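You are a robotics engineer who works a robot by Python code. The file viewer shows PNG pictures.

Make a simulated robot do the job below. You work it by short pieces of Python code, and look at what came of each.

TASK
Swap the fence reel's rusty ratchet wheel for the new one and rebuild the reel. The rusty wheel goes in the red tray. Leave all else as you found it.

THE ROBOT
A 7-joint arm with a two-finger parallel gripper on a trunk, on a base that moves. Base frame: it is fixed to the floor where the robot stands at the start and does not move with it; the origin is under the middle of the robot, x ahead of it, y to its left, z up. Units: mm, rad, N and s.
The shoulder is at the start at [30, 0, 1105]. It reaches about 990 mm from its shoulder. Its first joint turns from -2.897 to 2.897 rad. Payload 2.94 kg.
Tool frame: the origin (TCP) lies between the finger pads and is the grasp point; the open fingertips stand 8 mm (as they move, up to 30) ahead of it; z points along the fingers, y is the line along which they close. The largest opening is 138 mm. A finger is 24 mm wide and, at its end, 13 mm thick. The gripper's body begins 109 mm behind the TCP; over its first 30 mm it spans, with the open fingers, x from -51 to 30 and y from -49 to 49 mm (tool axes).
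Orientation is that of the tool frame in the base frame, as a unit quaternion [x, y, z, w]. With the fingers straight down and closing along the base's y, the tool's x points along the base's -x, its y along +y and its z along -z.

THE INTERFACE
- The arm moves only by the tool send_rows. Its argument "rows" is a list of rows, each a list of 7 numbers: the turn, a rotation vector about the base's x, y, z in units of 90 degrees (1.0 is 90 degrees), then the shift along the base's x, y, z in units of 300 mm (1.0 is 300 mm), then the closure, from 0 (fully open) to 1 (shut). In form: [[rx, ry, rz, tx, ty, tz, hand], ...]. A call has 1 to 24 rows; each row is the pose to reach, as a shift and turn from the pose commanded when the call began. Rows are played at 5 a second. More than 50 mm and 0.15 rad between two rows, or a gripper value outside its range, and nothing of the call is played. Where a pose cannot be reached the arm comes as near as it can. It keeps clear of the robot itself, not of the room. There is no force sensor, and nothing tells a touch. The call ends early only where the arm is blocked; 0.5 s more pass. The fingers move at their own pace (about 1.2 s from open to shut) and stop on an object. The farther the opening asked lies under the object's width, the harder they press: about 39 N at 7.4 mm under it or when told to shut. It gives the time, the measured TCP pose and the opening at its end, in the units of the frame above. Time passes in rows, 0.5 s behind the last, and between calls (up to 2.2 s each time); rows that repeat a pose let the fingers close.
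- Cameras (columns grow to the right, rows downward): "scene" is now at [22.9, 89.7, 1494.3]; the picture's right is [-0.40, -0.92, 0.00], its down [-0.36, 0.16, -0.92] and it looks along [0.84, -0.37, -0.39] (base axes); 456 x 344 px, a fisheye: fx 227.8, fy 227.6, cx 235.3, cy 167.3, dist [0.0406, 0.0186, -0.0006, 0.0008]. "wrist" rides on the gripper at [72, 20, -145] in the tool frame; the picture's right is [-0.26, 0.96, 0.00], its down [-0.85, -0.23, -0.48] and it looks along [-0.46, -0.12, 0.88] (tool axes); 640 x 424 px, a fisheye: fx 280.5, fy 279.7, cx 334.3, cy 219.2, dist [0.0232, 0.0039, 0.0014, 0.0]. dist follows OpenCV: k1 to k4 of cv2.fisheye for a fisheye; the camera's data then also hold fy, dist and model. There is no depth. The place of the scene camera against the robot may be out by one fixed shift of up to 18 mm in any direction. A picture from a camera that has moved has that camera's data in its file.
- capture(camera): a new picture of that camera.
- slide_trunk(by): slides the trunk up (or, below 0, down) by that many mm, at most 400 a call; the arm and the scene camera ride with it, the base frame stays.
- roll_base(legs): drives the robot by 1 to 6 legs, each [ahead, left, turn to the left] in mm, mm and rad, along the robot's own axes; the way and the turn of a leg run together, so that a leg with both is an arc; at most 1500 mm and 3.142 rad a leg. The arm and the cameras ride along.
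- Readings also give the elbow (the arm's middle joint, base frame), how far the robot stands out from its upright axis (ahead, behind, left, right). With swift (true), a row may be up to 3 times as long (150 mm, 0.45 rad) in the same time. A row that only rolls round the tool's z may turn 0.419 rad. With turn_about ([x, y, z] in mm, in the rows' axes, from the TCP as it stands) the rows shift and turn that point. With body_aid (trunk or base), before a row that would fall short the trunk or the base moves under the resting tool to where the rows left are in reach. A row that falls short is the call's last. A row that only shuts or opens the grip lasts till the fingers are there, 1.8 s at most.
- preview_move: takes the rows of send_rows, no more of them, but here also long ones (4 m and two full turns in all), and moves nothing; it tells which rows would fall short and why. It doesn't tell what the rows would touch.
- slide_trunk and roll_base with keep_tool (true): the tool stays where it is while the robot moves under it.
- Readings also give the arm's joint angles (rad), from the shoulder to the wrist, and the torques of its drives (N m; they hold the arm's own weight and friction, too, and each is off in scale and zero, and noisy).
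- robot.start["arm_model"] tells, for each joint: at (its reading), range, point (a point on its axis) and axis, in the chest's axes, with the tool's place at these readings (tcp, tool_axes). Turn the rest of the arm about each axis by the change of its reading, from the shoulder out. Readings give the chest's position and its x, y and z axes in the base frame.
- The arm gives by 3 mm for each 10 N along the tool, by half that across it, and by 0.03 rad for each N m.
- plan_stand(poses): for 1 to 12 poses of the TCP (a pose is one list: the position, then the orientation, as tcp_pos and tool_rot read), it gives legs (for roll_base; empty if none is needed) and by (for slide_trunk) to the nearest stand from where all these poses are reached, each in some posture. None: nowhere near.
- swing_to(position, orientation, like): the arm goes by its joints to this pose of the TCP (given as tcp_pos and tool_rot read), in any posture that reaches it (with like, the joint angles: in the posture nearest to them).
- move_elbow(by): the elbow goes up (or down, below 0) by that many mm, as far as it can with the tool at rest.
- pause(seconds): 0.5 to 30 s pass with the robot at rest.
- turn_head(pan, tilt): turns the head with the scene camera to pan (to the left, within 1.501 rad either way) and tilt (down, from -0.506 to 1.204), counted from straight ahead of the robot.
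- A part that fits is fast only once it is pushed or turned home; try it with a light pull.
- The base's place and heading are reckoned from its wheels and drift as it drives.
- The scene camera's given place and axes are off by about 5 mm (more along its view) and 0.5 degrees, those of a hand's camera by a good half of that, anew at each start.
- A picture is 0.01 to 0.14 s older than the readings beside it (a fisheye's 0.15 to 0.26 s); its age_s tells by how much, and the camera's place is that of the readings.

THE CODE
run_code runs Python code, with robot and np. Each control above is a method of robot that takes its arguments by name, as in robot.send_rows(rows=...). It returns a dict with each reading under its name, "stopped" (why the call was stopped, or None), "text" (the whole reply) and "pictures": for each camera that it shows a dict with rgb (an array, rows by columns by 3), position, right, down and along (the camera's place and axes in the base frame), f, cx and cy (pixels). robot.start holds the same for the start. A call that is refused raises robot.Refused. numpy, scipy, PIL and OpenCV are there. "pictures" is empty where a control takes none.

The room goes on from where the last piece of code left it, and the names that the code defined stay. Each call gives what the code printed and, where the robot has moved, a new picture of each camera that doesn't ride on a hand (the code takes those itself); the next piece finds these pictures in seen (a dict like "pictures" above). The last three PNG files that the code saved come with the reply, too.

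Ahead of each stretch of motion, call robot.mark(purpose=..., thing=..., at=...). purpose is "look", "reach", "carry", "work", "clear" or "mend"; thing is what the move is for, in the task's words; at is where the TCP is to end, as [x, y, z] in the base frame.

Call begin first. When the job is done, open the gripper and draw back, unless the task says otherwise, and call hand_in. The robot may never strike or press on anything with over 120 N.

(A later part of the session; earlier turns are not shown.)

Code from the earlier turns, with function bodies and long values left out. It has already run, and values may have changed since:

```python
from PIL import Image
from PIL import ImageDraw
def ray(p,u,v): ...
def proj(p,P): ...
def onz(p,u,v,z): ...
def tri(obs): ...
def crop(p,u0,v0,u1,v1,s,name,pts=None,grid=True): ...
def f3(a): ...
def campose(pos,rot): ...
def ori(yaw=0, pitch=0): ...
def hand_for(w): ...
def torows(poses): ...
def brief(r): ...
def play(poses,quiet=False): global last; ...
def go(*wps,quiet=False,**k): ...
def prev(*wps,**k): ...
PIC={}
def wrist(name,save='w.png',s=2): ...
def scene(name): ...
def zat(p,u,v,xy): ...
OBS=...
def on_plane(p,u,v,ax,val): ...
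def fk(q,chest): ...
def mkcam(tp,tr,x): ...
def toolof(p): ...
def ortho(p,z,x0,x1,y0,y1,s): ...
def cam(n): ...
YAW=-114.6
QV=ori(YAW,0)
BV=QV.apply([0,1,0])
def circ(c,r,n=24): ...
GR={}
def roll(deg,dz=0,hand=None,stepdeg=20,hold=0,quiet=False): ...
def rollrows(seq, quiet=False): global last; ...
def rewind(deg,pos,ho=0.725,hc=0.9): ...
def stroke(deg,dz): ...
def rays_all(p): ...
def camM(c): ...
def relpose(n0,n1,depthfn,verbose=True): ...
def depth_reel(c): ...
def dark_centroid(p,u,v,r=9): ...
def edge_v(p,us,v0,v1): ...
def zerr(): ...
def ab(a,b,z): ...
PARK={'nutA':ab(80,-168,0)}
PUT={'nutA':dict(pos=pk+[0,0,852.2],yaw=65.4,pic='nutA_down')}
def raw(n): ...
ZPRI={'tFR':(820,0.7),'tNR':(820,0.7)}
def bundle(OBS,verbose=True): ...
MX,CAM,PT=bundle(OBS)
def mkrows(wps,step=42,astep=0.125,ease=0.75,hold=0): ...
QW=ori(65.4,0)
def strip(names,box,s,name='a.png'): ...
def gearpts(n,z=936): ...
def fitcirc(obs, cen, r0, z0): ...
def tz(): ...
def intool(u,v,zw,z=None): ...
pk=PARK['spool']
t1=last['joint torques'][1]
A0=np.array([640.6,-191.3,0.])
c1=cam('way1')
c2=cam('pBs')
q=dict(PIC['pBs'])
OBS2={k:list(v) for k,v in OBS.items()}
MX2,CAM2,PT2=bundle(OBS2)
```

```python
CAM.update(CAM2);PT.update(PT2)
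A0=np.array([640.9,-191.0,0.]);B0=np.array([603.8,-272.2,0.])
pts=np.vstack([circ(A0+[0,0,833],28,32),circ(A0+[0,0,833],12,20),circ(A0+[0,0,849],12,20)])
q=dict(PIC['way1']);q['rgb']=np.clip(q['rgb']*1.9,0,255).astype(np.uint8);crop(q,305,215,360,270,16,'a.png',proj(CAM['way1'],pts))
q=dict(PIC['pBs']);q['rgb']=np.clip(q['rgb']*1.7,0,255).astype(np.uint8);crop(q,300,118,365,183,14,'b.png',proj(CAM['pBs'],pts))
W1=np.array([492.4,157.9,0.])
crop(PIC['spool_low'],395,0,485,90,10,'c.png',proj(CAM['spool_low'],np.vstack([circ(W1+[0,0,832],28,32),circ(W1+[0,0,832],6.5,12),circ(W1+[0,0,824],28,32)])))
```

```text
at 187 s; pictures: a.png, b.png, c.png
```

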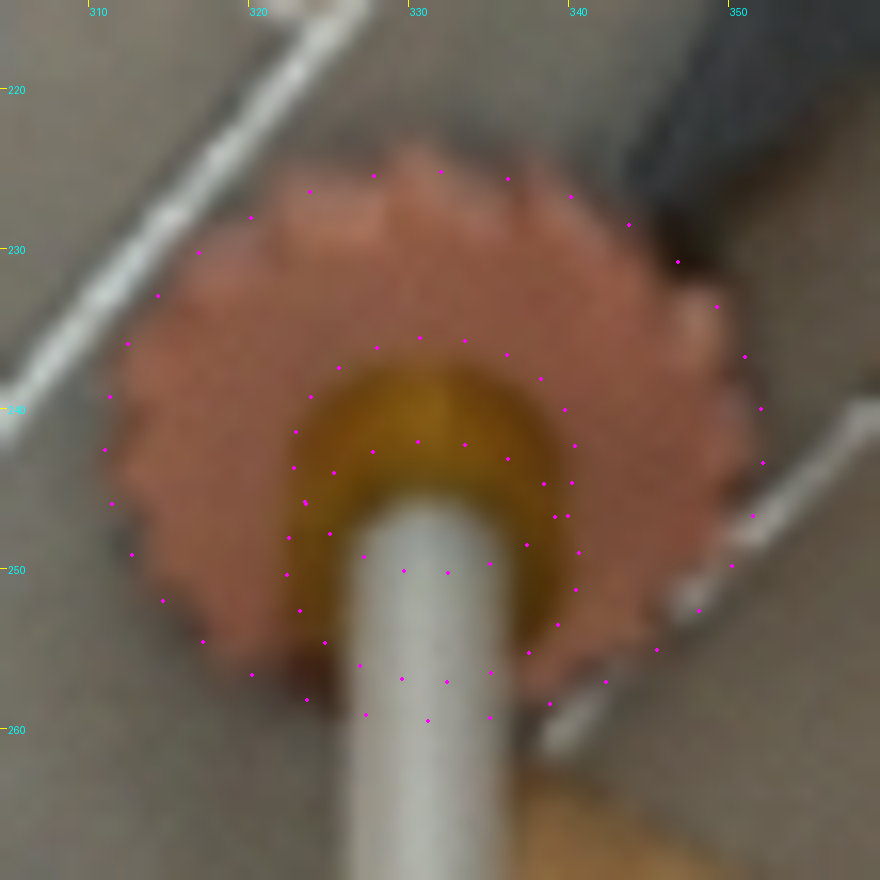

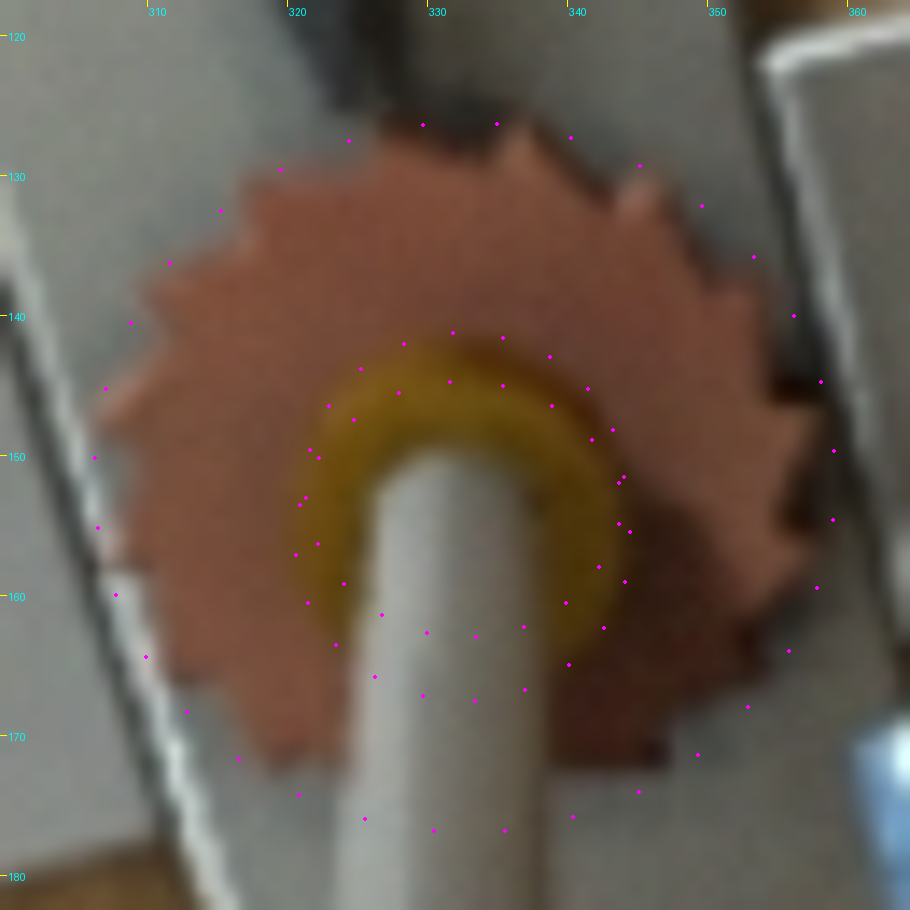

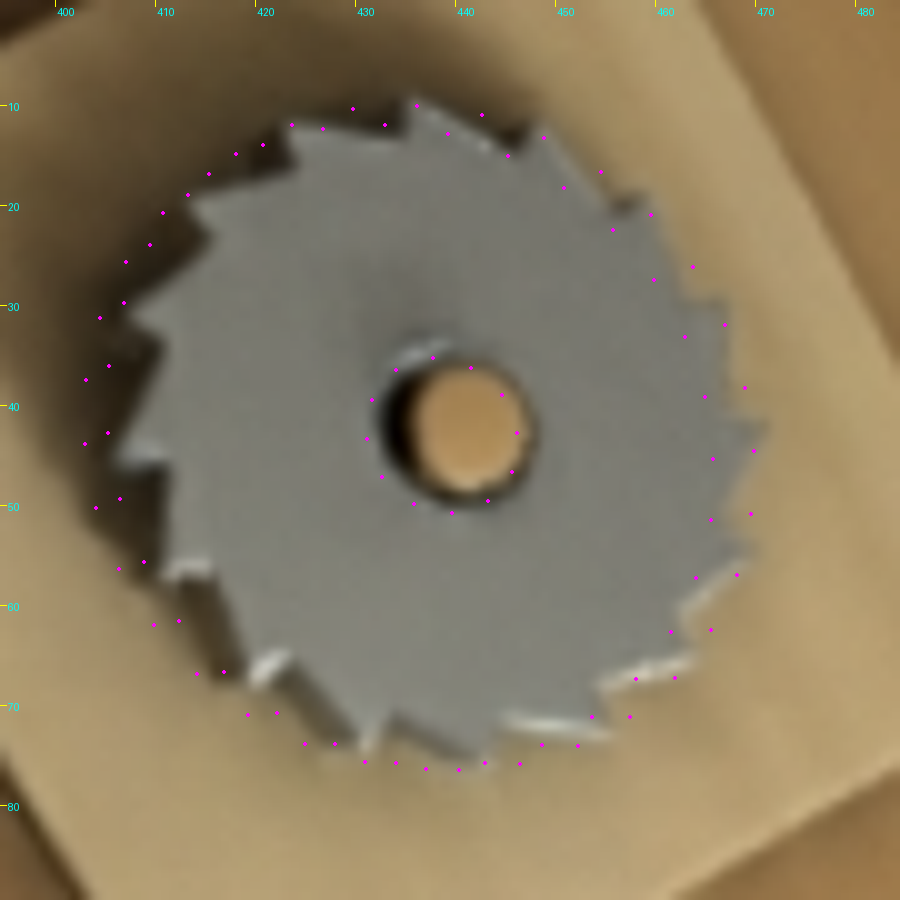

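```python
gZ=A0+[0,0.3,869.5]
robot.mark(purpose='reach',thing='brass spacer',at=gZ.tolist())
go((gZ,QV,0.70),step=22,hold=1);print(zerr())
p=wrist('gBs0',save='b.png');c=cam('gBs0')
q=dict(p);q['rgb']=np.clip(q['rgb']*1.5,0,255).astype(np.uint8)
crop(q,275,135,390,335,6,'a.png',proj(c,np.vstack([circ(A0+[0,0,850],12),circ(A0+[0,0,835],12),circ(A0+[0,0,835],27.7,32),A0+[0,0,958.7]])))
```

```text
t 189.0 tcp [641.2, -191.4, 869.7] err [ 0.3 -0.7  0.2] rerr [ 0.003 -0.001  0.002] w 42.4 stop None 
   q [0.382, 0.979, 0.148, 1.096, -0.136, 1.077, 1.766] tau [0.23, -23.55, 0.44, -7.93, -0.03, 0.08, -0.01] chest [-0.2, 0.3, 1106.1]
0.5743325927530805
at 189 s; pictures: scene, b.png, a.png
```

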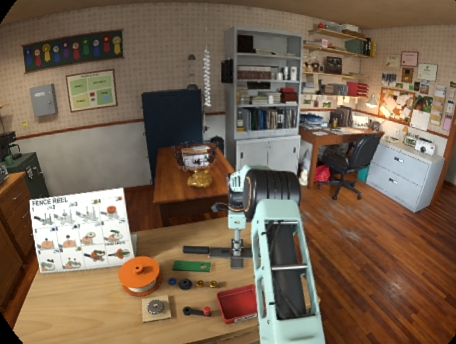

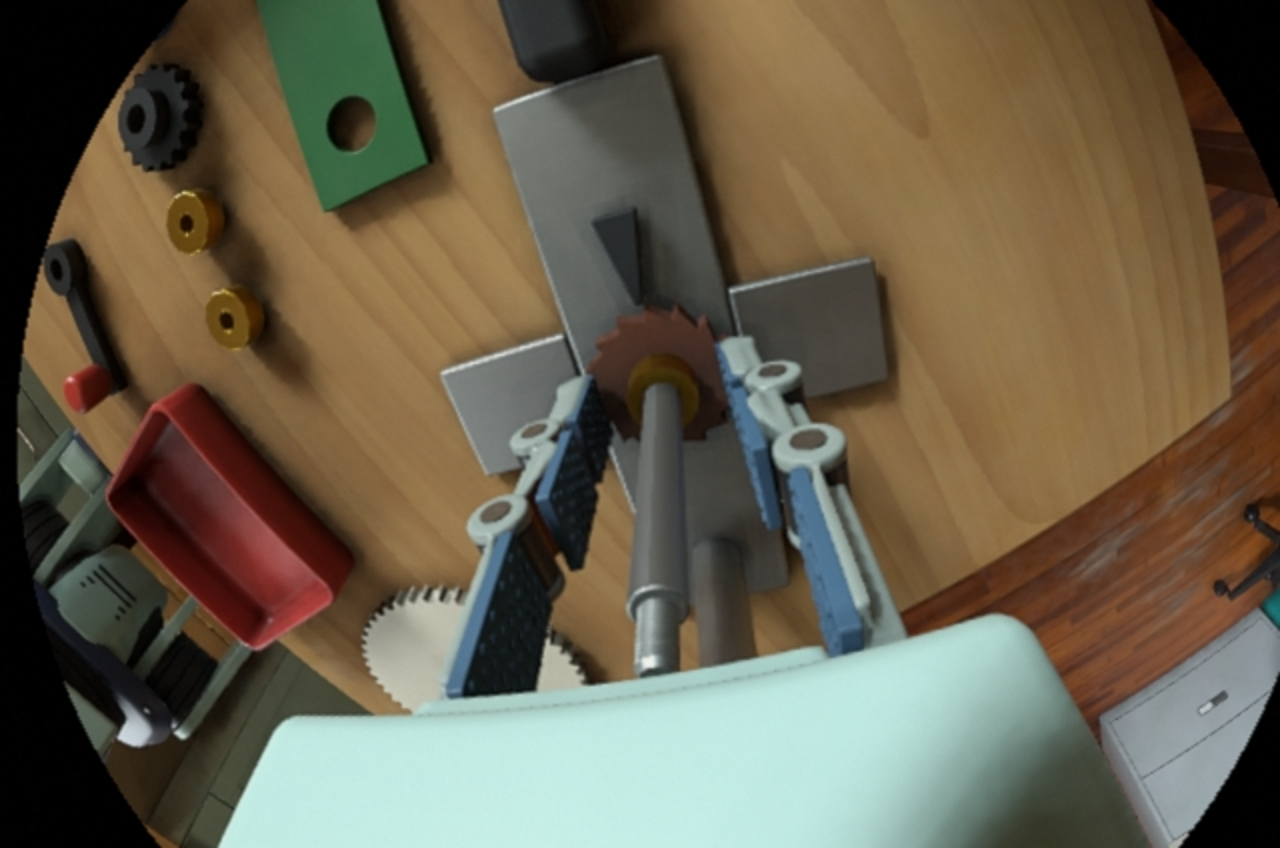

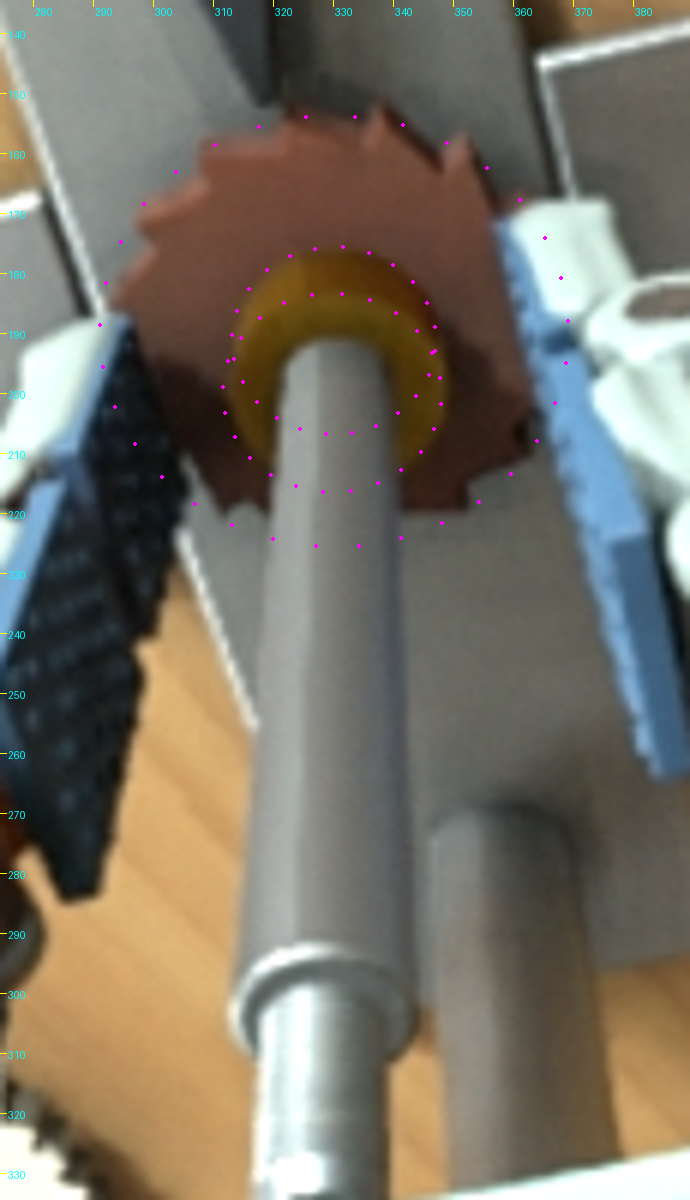

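```python
gZ=gZ+0.5*BV+[0,0,-1.2]
play([(gZ,QV,0.72),(gZ,QV,0.91)]);tau0=last['joint torques'][1]
p=wrist('gBs',save=None)
GR['brass']=dict(cmd=gZ.copy(),meas=np.array(last['tcp_pos']),w=last['grip_width'],pic='gBs')
assert 21<last['grip_width']<27
PARK['brass']=ab(26,-143,0);pk=PARK['brass'];print(pk)
robot.mark(purpose='carry',thing='brass spacer',at=(pk+[0,0,854]).tolist())
go((gZ+[0,0,15],None,None),step=5,ease=0);print(zerr(),last['joint torques'][1]-tau0)
p=wrist('gBs1',save=None)
assert last['joint torques'][1]-tau0>-2.5
go((gZ+[0,0,136],None,None),step=20,hold=1);print(zerr(),last['joint torques'][1]-tau0)
p=wrist('brass_up',save=None)
strip(['gBs','gBs1','brass_up'],(285,135,375,235),5)
```

```text
t 189.9 tcp [640.3, -192.5, 867.5] err [-1.1 -1.6 -0.8] rerr [ 0.003 -0.001  0.002] w 24.3 stop None 
   q [0.38, 0.984, 0.148, 1.093, -0.136, 1.075, 1.766] tau [0.22, -24.36, 0.47, -8.89, -0.08, -0.19, -0.01] chest [-0.2, 0.3, 1106.1]
[ 521.70253701 -107.83170787    0.        ]
t 190.9 tcp [641.7, -191.9, 881.0] err [ 0.3 -1.  -2.3] rerr [0.002 0.001 0.002] w 24.3 stop None 
   q [0.379, 0.962, 0.147, 1.089, -0.133, 1.1, 1.765] tau [0.26, -24.37, 0.95, -8.41, 0.12, -0.14, -0.03] chest [-0.2, 0.3, 1106.1]
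-1.0350696094160412 -0.010000000000001563
t 192.9 tcp [642.8, -193.5, 1003.3] err [ 1.4 -2.6 -1. ] rerr [ 0.003 -0.001  0.002] w 24.3 stop None 
   q [0.386, 0.853, 0.171, 0.935, -0.129, 1.363, 1.754] tau [0.09, -23.09, 0.4, -8.82, -0.03, 0.05, 0.0] chest [-0.1, 0.3, 1105.7]
0.3435259720695285 1.2699999999999996
at 193 s; pictures: scene, a.png
```

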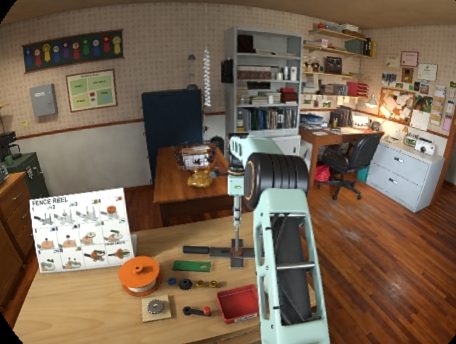

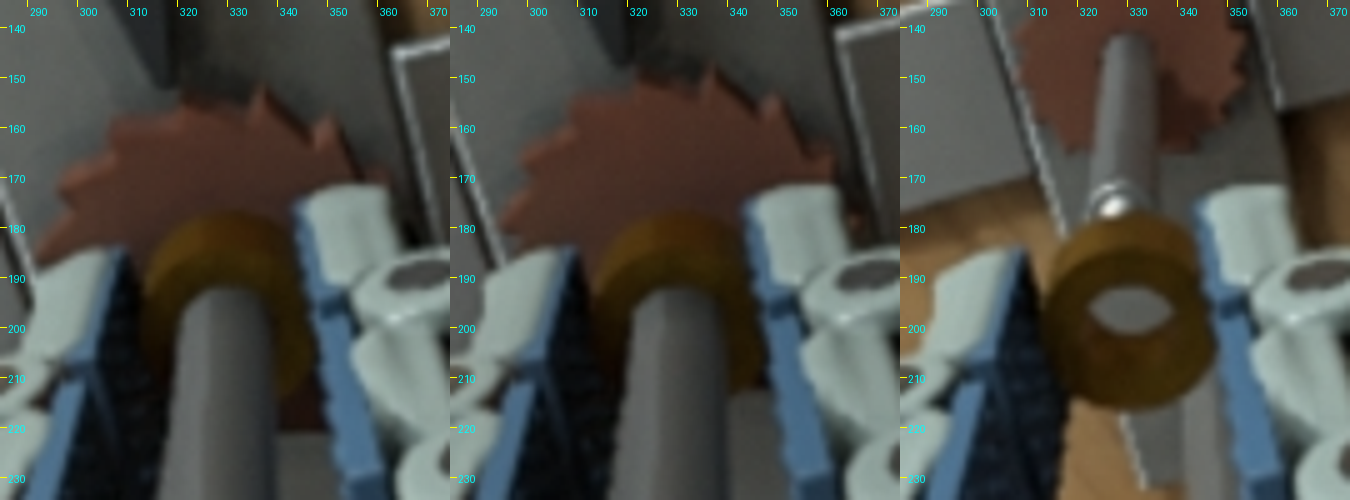

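```python
go((gZ+[-22,16,140],None,None),(pk+[12,-8,955],QV,None),(pk+[0,0,890],QV,None),(pk+[0,0,852.5],QV,None),hold=1)
print(zerr())
p=wrist('brass_down',save=None)
PUT['brass']=dict(pos=pk+[0,0,853],yaw=YAW,pic='brass_down')
assert -1.2<zerr()<3.5
robot.mark(purpose='clear',thing='brass spacer',at=(pk+[0,0,890]).tolist())
play([(pk+[0,0,852.3],QV,0.71)],quiet=True)
p=wrist('brass_rel',save=None)
gR=A0+[0,0.5,857.5]
robot.mark(purpose='reach',thing='rusty ratchet wheel',at=gR.tolist())
go((pk+[0,0,895],QV,None),(pk+[25,-15,975],QV,0.6),(A0+[-22,15,1003],QV,0.5),(gR+[0,0,120],QV,0.49),(gR+[0,0,14],QV,0.49),hold=1);print(zerr())
p=wrist('gRu0',save='b.png');c=cam('gRu0')
q=dict(p);q['rgb']=np.clip(q['rgb']*1.5,0,255).astype(np.uint8)
crop(q,265,125,400,255,7,'a.png',proj(c,np.vstack([circ(A0+[0,0,834.5],6.2),circ(A0+[0,0,834.5],27.7,32),A0+[0,0,958.7]])))
strip(['brass_down','brass_rel'],(285,135,375,235),5,'c.png')
```

```text
t 194.8 tcp [521.7, -109.0, 851.1] err [-0.  -1.2 -1.4] rerr [ 0.002 -0.003 -0.001] w 24.3 stop None 
   q [0.351, 0.675, 0.173, 1.763, -0.159, 0.717, 1.904] tau [0.63, -19.67, 0.72, -6.12, -0.02, 0.07, 0.01] chest [-0.2, 0.3, 1105.5]
-0.9177748415481801
t 198.0 tcp [639.7, -191.4, 870.6] err [-1.2 -0.9 -0.9] rerr [ 0.    -0.004 -0.001] w 70.5 stop None 
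   q [0.379, 0.967, 0.145, 1.11, -0.134, 1.072, 1.768] tau [0.11, -24.38, 0.27, -7.76, -0.07, -0.06, 0.03] chest [-0.4, -0.8, 1104.7]
-0.15832629461920078
at 198 s; pictures: scene, b.png, a.png, c.png
```

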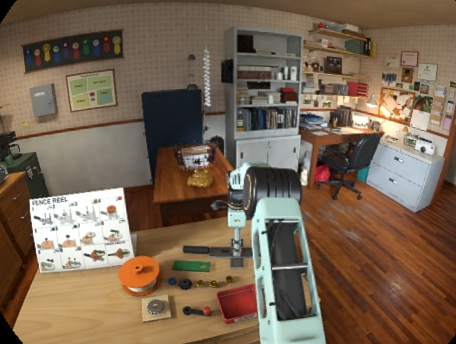

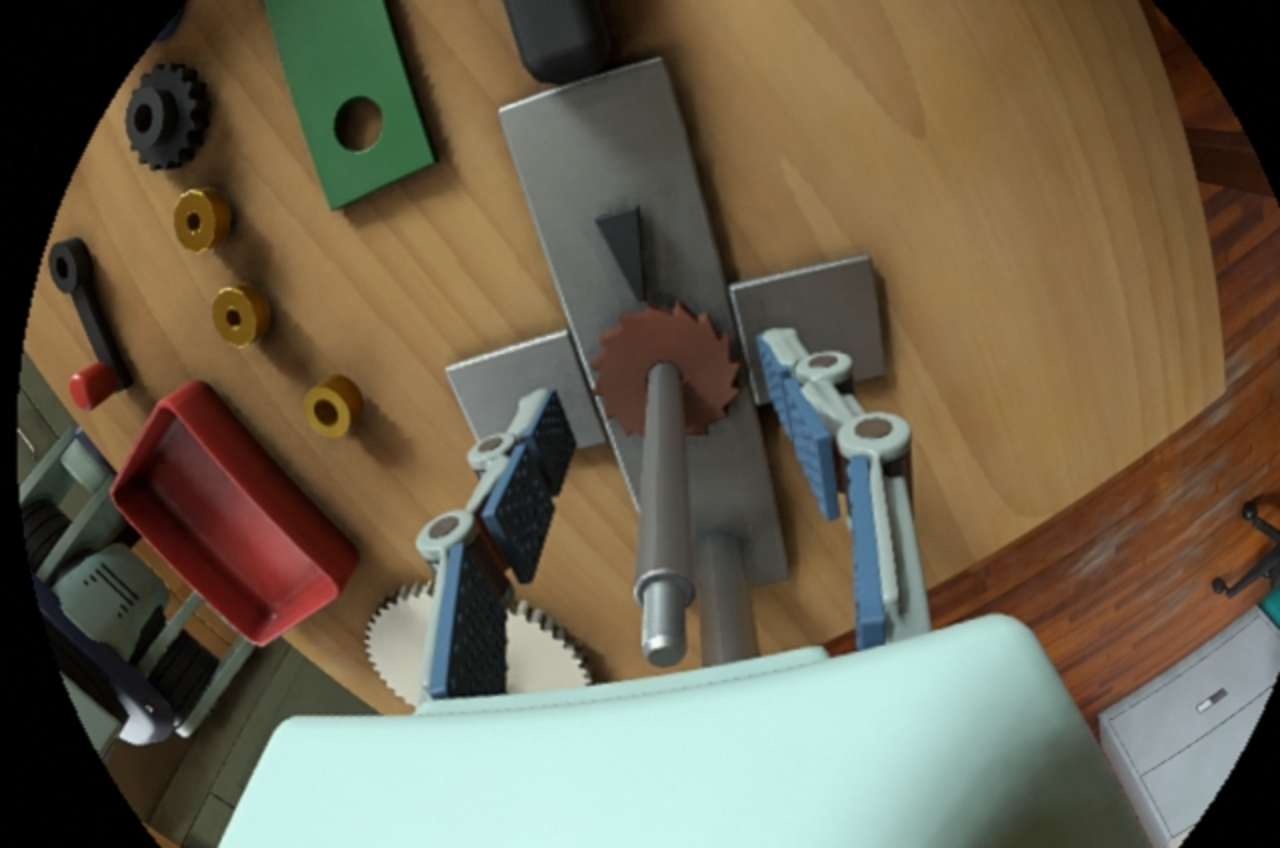

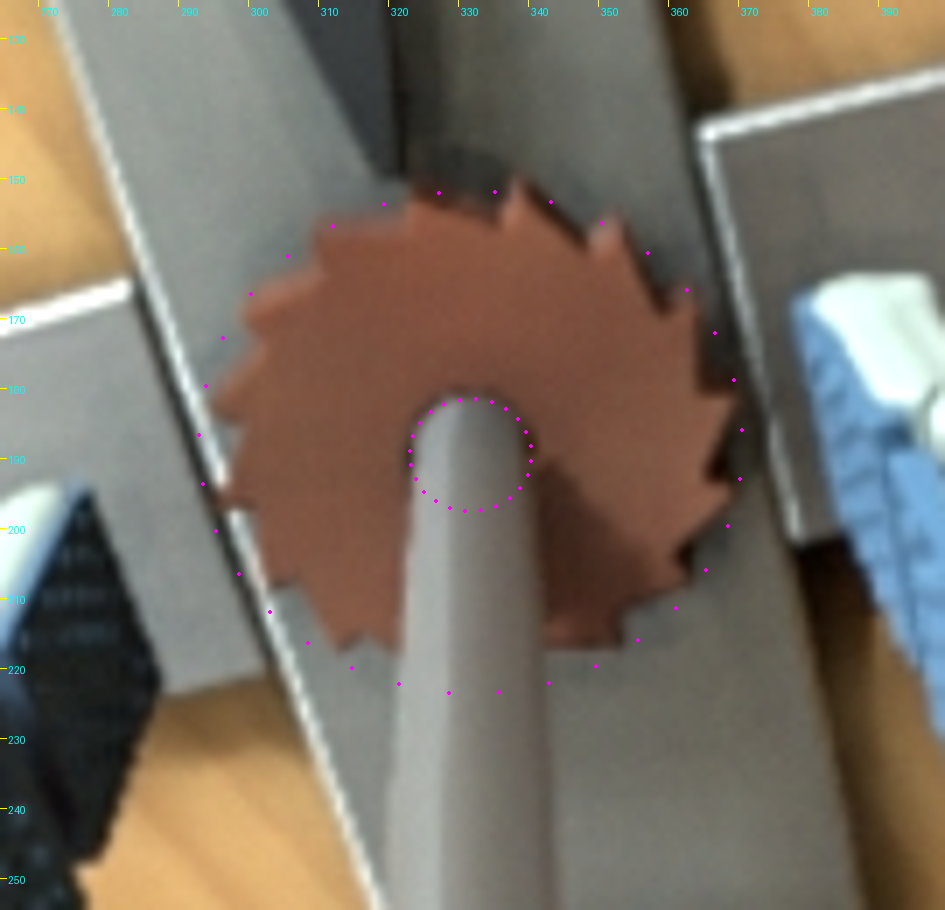

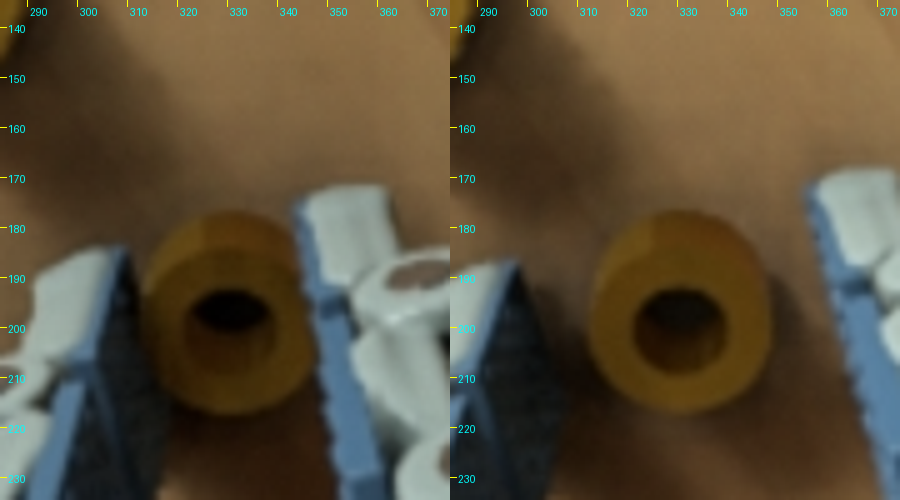

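```python
e1=intool(332,325.5,958.7);e2=intool(331.7,189.5,834.5);print(e1.round(1),e2.round(1))
e=e2.copy();e[2]=0;gR=gR+QV.apply(e)*0.9;gR[2]=856.6
go((gR,QV,0.49),step=5,hold=1);print(zerr())
p=wrist('gRu1',save=None)
play([(gR,QV,0.70)]);tau0=last['joint torques'][1]
p=wrist('gRu',save='b.png')
GR['wheel']=dict(cmd=gR.copy(),meas=np.array(last['tcp_pos']),w=last['grip_width'],pic='gRu')
assert 48<last['grip_width']<58
robot.mark(purpose='carry',thing='rusty ratchet wheel',at=(gR+[0,0,15]).tolist())
go((gR+[0,0,15],None,None),step=5,ease=0);print(zerr(),last['joint torques'][1]-tau0)
p=wrist('gRu2',save=None)
strip(['gRu1','gRu','gRu2'],(275,135,390,245),4)
```

```text
[  3.6   2.6 -87.4] [ 0.6  0.8 36.8]
t 199.4 tcp [642.6, -191.2, 856.0] err [ 0.9 -0.9 -0.6] rerr [ 0.    -0.004  0.002] w 70.5 stop None 
   q [0.375, 0.995, 0.14, 1.101, -0.134, 1.051, 1.768] tau [0.24, -23.65, 0.44, -7.92, -0.04, 0.04, -0.02] chest [-0.4, -0.8, 1104.7]
-0.1437011823161356
t 200.1 tcp [642.2, -191.0, 856.1] err [ 0.5 -0.7 -0.5] rerr [ 0.001 -0.002  0.002] w 53.7 stop None 
   q [0.375, 0.993, 0.141, 1.103, -0.134, 1.051, 1.768] tau [0.34, -24.4, 0.39, -7.7, -0.03, -0.16, 0.02] chest [-0.5, -0.8, 1104.7]
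t 201.1 tcp [640.7, -191.5, 872.1] err [-1.  -1.2  0.5] rerr [ 0.    -0.004  0.002] w 53.7 stop None 
   q [0.375, 0.97, 0.14, 1.1, -0.129, 1.077, 1.766] tau [0.13, -24.05, 0.32, -8.54, 0.0, 0.08, -0.03] chest [-0.5, -0.8, 1104.7]
1.0471867847533076 0.34999999999999787
at 201 s; pictures: scene, b.png, a.png
```

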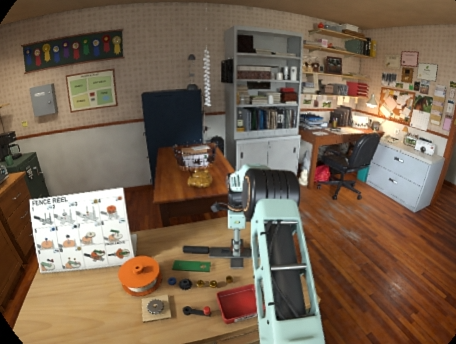

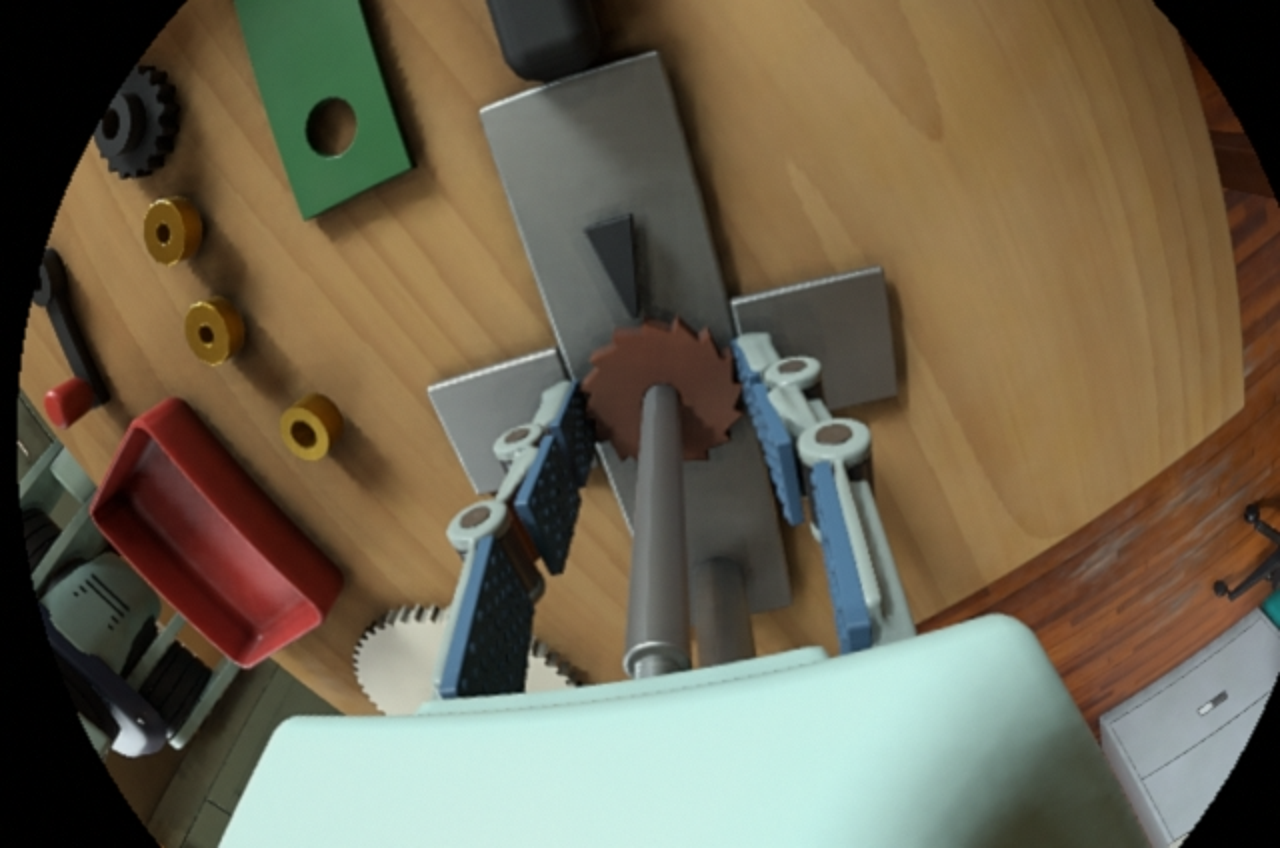

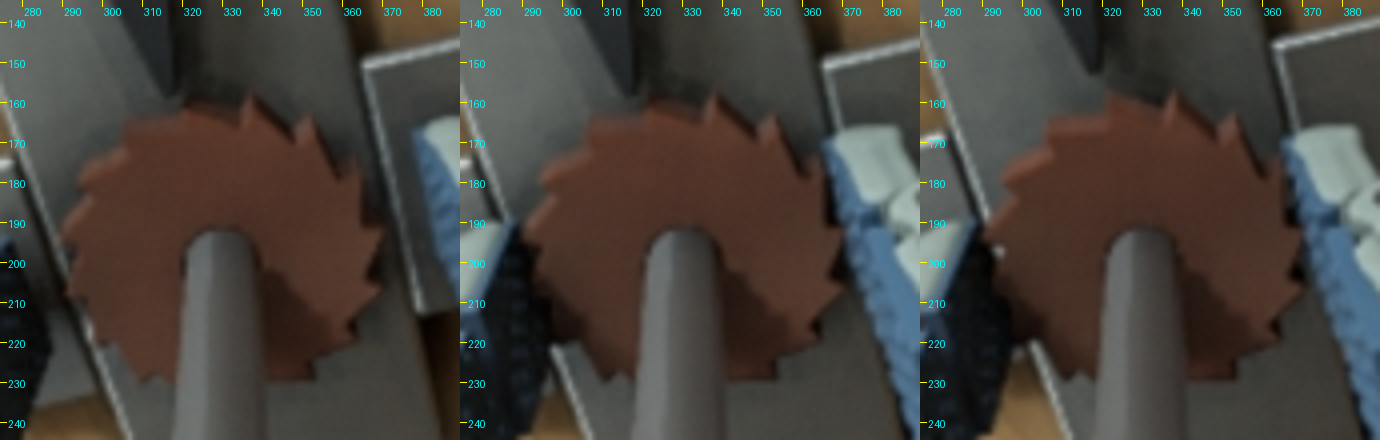

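```python
T0=np.array([410,-98,0.]);QT=ori(-145,0)
robot.mark(purpose='carry',thing='rusty ratchet wheel',at=(T0+[0,0,854]).tolist())
go((gR+[0,0,146],None,None),step=20,hold=1);print(zerr(),last['joint torques'][1]-tau0)
p=wrist('rusty_up',save=None)
go((gR+[-25,12,150],None,None),(T0+[30,-10,965],ori(-140,0),None),(T0+[0,0,905],QT,None),hold=1)
p=wrist('tray',save='b.png')
ims=[]
for z in (845,852):
  for n in ['tray','way1','gSp0']:
    im=Image.fromarray(ortho(cam(n),z,330,490,-185,-15,2.5));d=ImageDraw.Draw(im)
    X=(-15+98)*2.5;Y=(490-410)*2.5;d.line([X,0,X,400],fill='cyan');d.line([0,Y,425,Y],fill='cyan');ims.append(np.array(im))
Image.fromarray(np.vstack([np.hstack(ims[:3]),np.hstack(ims[3:])])).save('a.png')
crop(PIC['rusty_up'],275,125,390,245,7,'c.png')
```

```text
t 203.0 tcp [643.0, -189.5, 1002.7] err [1.3 0.8 0.1] rerr [ 0.    -0.004  0.002] w 53.7 stop None 
   q [0.375, 0.845, 0.161, 0.953, -0.122, 1.347, 1.759] tau [0.19, -23.6, 0.38, -9.05, -0.04, 0.09, -0.02] chest [-0.4, -0.8, 1104.9]
0.5977884960246911 0.7999999999999972
t 205.3 tcp [409.3, -98.1, 904.8] err [-0.7 -0.1 -0.2] rerr [-0.003  0.001  0.   ] w 53.7 stop None 
   q [0.321, 0.335, 0.08, 2.15, -0.051, 0.656, 2.327] tau [0.63, -14.75, -0.27, -6.48, 0.0, 0.1, -0.04] chest [0.3, -0.3, 1104.9]
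at 205 s; pictures: scene, b.png, a.png, c.png
```

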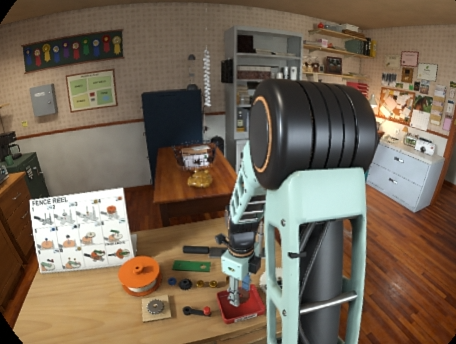

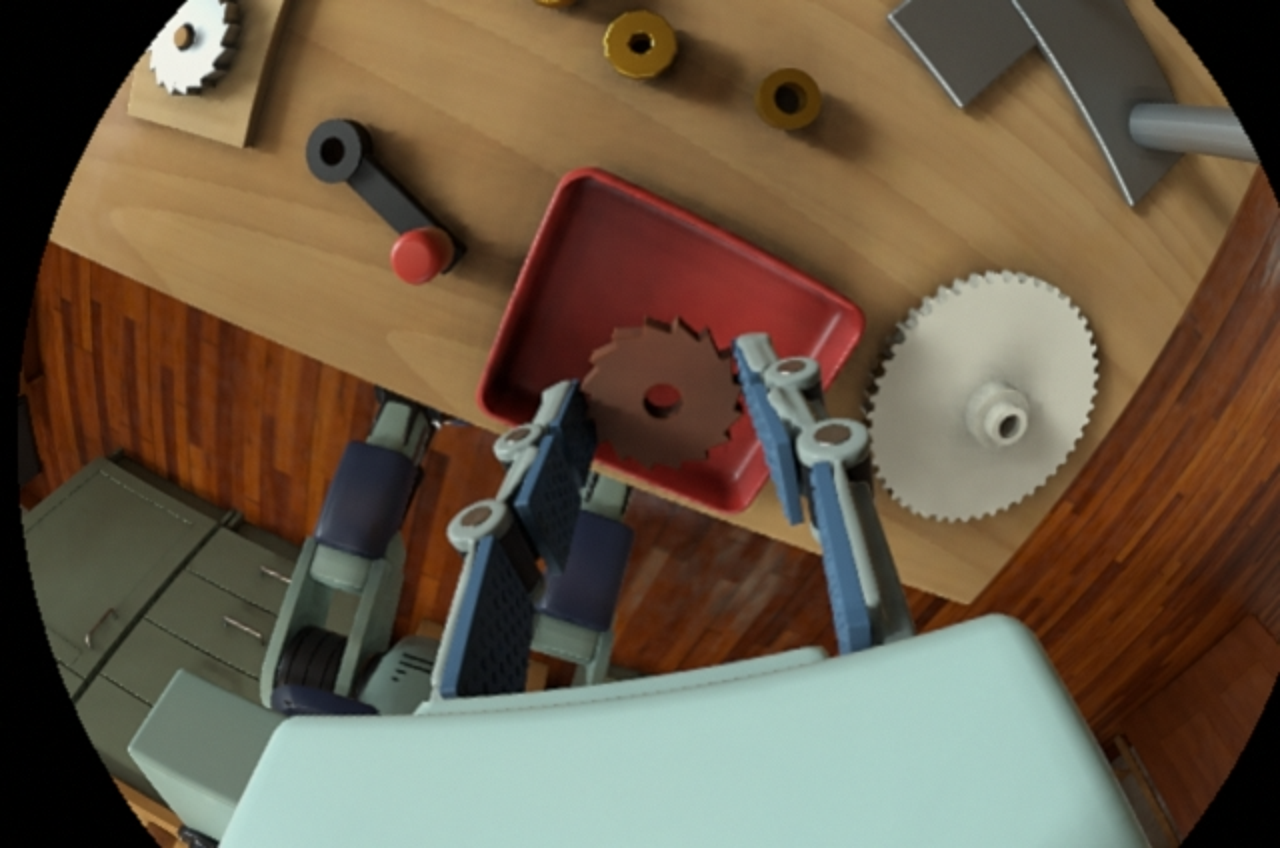

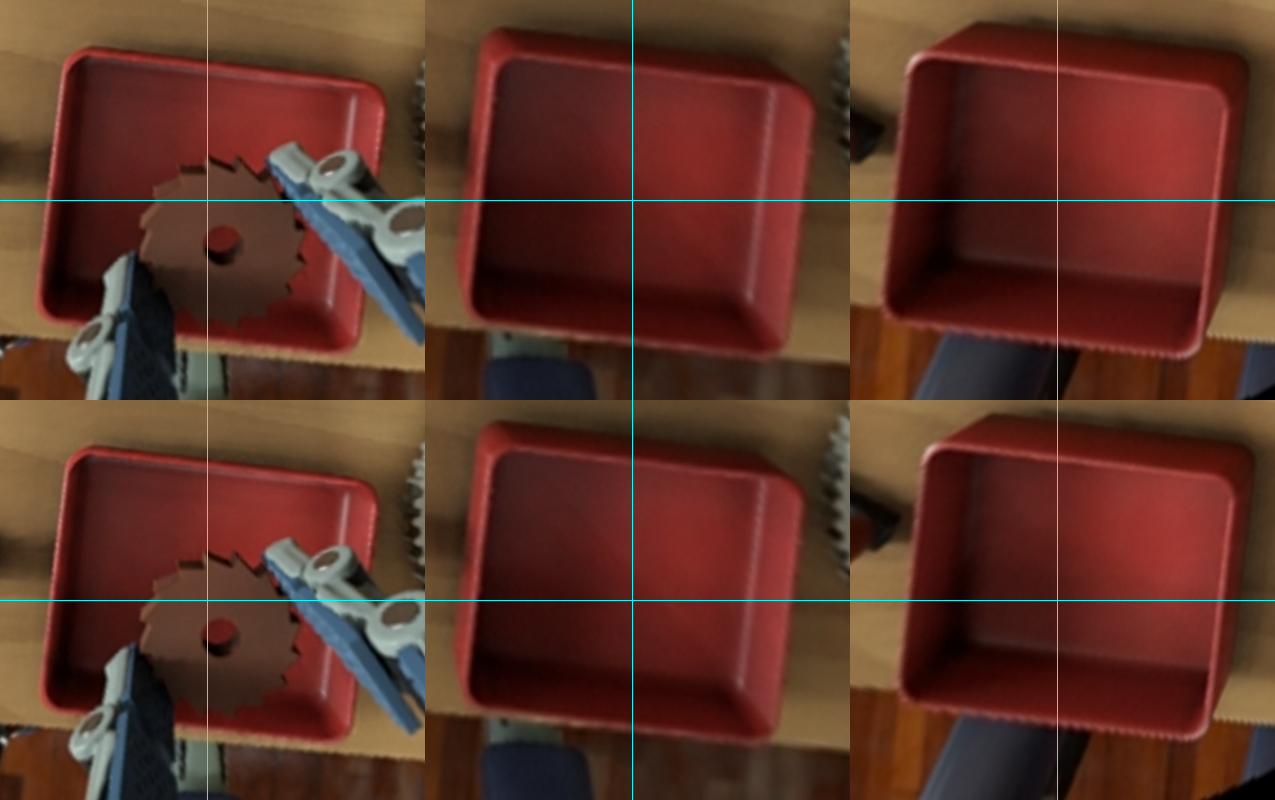

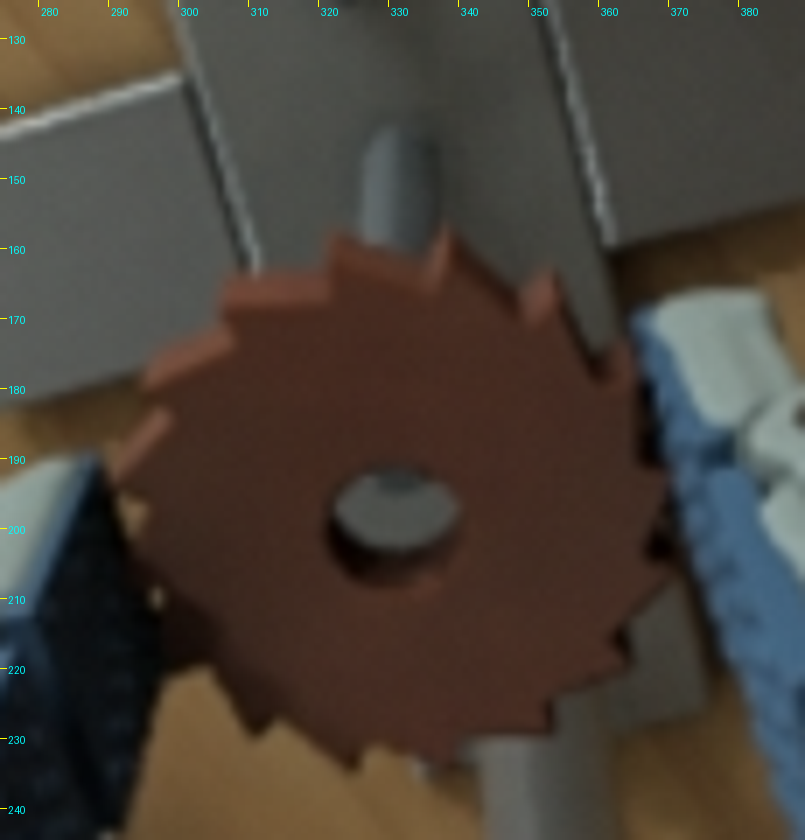

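```python
T0=np.array([410.5,-99,0.])
go((T0+[0,0,852.5],QT,None),step=14,hold=1);print(zerr())
p=wrist('tray_down',save=None)
assert zerr()<4
robot.mark(purpose='clear',thing='rusty ratchet wheel',at=(T0+[0,0,905]).tolist())
play([(T0+[0,0,852.5],QT,0.55)]);print(zerr())
p=wrist('tray_rel',save=None)
W1=np.array([492.3,157.7,0.])
robot.mark(purpose='reach',thing='new ratchet wheel',at=(W1+[0,0,855.5]).tolist())
go((T0+[0,0,900],QT,None),(T0+[25,70,945],ori(-137,0),0.5),(W1+[-8,-30,935],ori(-117,0),0.49),(W1+[0,0,892],QV,0.49),hold=1)
p=wrist('pNew',save='b.png');c=cam('pNew')
crop(p,275,115,390,230,8,'a.png',proj(c,np.vstack([circ(W1+[0,0,833.5],6.3),circ(W1+[0,0,833.5],27.7,32),W1+[0,0,838.6]])))
strip(['tray_down','tray_rel'],(220,90,450,290),3,'c.png')
```

```text
t 206.5 tcp [410.4, -99.0, 854.0] err [-0.1  0.   1.5] rerr [-0.003  0.001  0.003] w 53.7 stop None 
   q [0.307, 0.459, 0.059, 2.161, -0.059, 0.522, 2.327] tau [1.09, -12.97, -1.0, -3.83, -0.26, 0.03, -0.03] chest [-0.1, -0.0, 1105.1]
1.7902929914323522
t 207.1 tcp [410.8, -99.5, 853.1] err [ 0.3 -0.5  0.6] rerr [-0.004 -0.001  0.001] w 61.8 stop None 
   q [0.311, 0.463, 0.059, 2.162, -0.058, 0.517, 2.323] tau [0.0, -13.64, -0.75, -3.76, -0.21, -0.03, 0.04] chest [-0.0, -0.2, 1104.8]
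0.3011182089385329
t 209.5 tcp [493.1, 158.3, 890.8] err [ 0.8  0.6 -1.2] rerr [-0.006  0.001  0.004] w 68.6 stop None 
   q [-0.112, 0.581, 0.281, 1.808, -0.223, 0.784, 2.505] tau [0.36, -18.44, 0.47, -6.39, -0.13, -0.04, 0.03] chest [-0.6, -0.4, 1106.6]
at 209 s; pictures: scene, b.png, a.png, c.png
```

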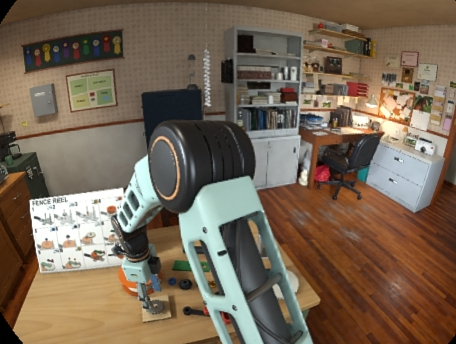

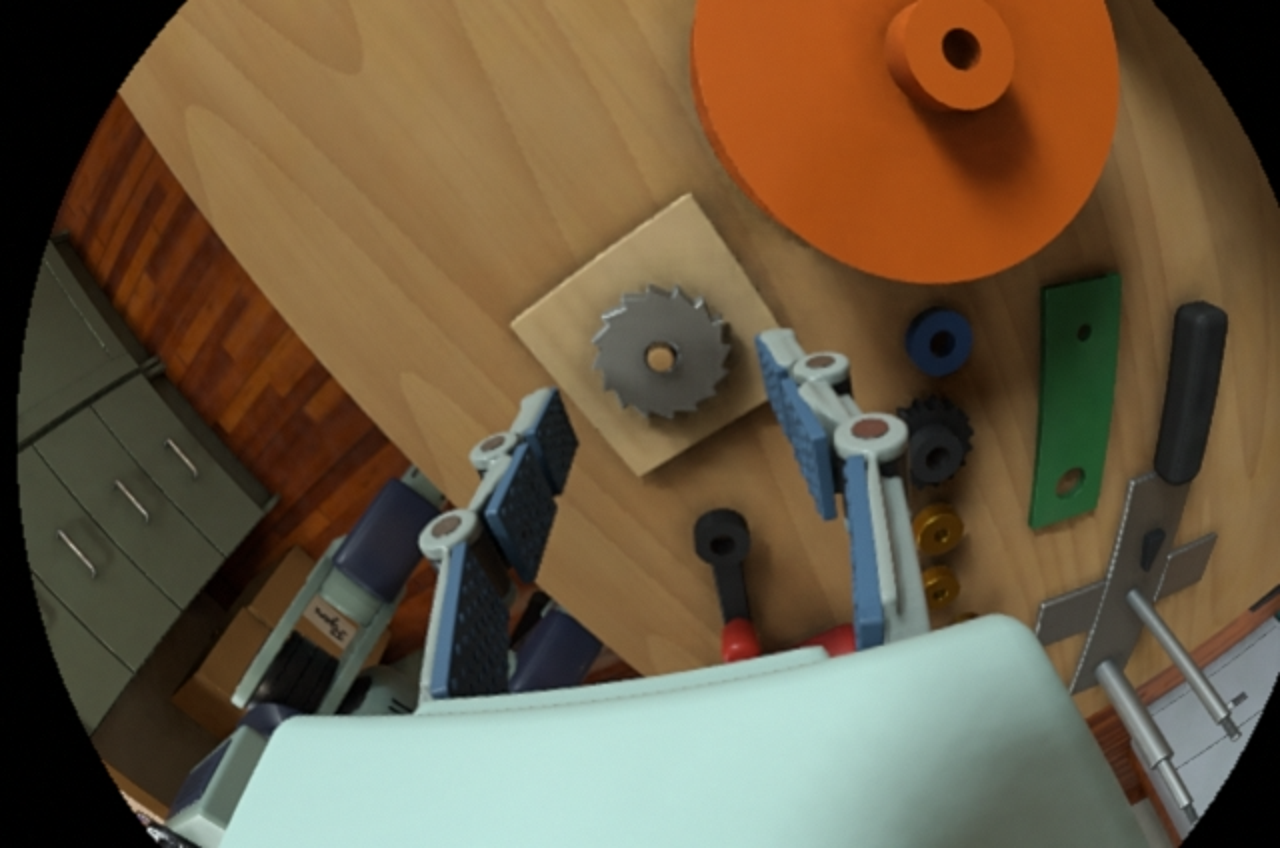

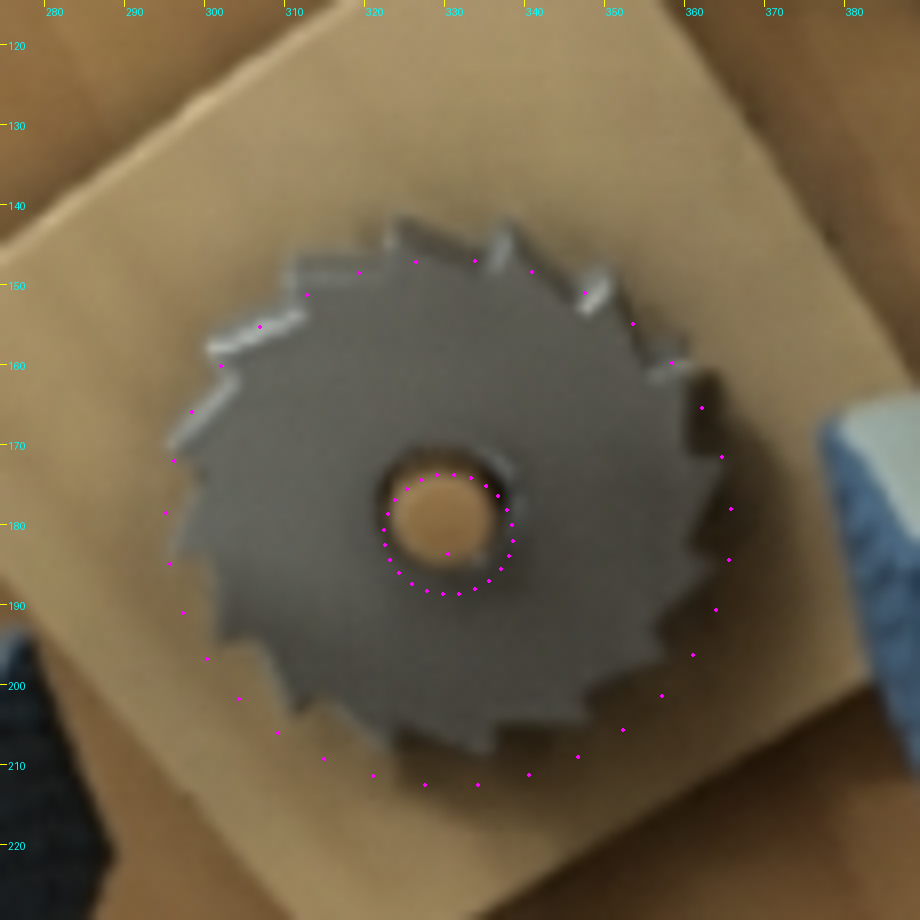

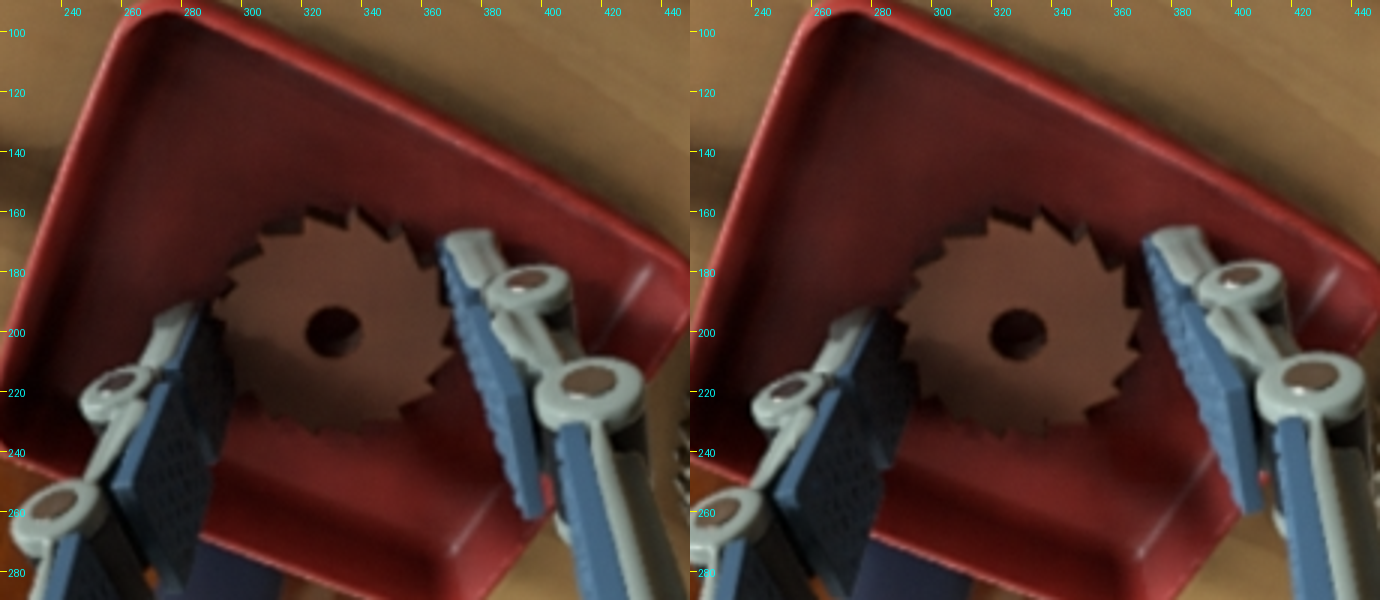

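```python
crop(PIC['pNew'],245,85,395,250,6,'a.png')
OBS3={k:list(v) for k,v in OBS2.items() if k in ['peg','blk1','blk2','blk3','tNR','nA','foot1','foot2','pl1','pl2','tFR']}
OBS3['blk1']+=[('pNew',320.5,238.2),('tray',122.3,73)];OBS3['blk2']+=[('pNew',254.8,162.5)];OBS3['blk3']+=[('pNew',345.2,96.8)]
OBS3['peg']+=[('pNew',329.8,179.5),('tray',91,17.5)];OBS3['hole']=[('pNew',330,178),('spool_low',440.2,42.8)]
OBS3['tNR']+=[('tray',485,301.5)];OBS3['nA']+=[('tray',319.5,21.5),('pNew',470,293.5)];OBS3['foot1']+=[('tray',445,8.5)];OBS3['foot2']+=[('tray',480.3,52.5)]
ZPRI['nA']=(833,0.7)
_,CAM3,PT3=bundle(OBS3)
```

```text
cost 60.493850006136235 mount [ 1.9226  2.8737 -4.5739 -0.0004 -0.0014  0.0048] finger [11.6   6.85 28.6 ]
W0 [ 0.526  0.518 -0.406  0.     0.     0.   ]
gA7 [-0.172 -0.335 -1.4    0.001 -0.    -0.028]
gA8 [-0.168 -0.194 -0.063 -0.     0.    -0.051]
gA9 [ 0.658  0.43  -0.981  0.001 -0.002 -0.024]
gSp0 [ 0.149 -1.228  0.65  -0.002 -0.002 -0.001]
nutA_low [-0.517  0.963 -0.28   0.     0.001  0.002]
pB [-0.465 -0.624  0.628 -0.001  0.002  0.01 ]
pBs [ 0.509  0.012  0.581  0.002  0.001 -0.   ]
pCr [ 0.149  0.355  0.076  0.    -0.     0.002]
pGe [ 0.139  0.652  0.008  0.001 -0.     0.003]
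pNew [-1.372 -1.353  1.337 -0.003  0.    -0.009]
pPi [-0.209 -0.391 -0.012 -0.     0.    -0.002]
r1 [ 0.417  0.184 -1.91   0.001 -0.001  0.001]
r2 [-0.097 -0.404 -0.985  0.001  0.001  0.003]
spool_low [-0.014  0.267  0.319 -0.     0.    -0.   ]
tray [ 0.112  1.025  0.476 -0.    -0.001  0.001]
way1 [ 0.295  0.29  -0.031  0.    -0.     0.001]
pl1 [660.8 -80.3 824. ]
pl2 [ 713.4 -104.3  824.5]
tFR [ 881.5 -396.9  819.7]
tNR [ 311.2 -346.1  819.9]
peg [492.9 158.5 839.9]
blk1 [445.3 117.6 825.6]
blk2 [452.8 206.8 826. ]
blk3 [541.  198.3 826.5]
foot1 [ 575.4 -134.7  823.2]
foot2 [ 555.7 -179.2  821.8]
nA [522.7 -48.2 831.9]
hole [492.4 158.5 835.5]
at 209 s; pictures: a.png
```

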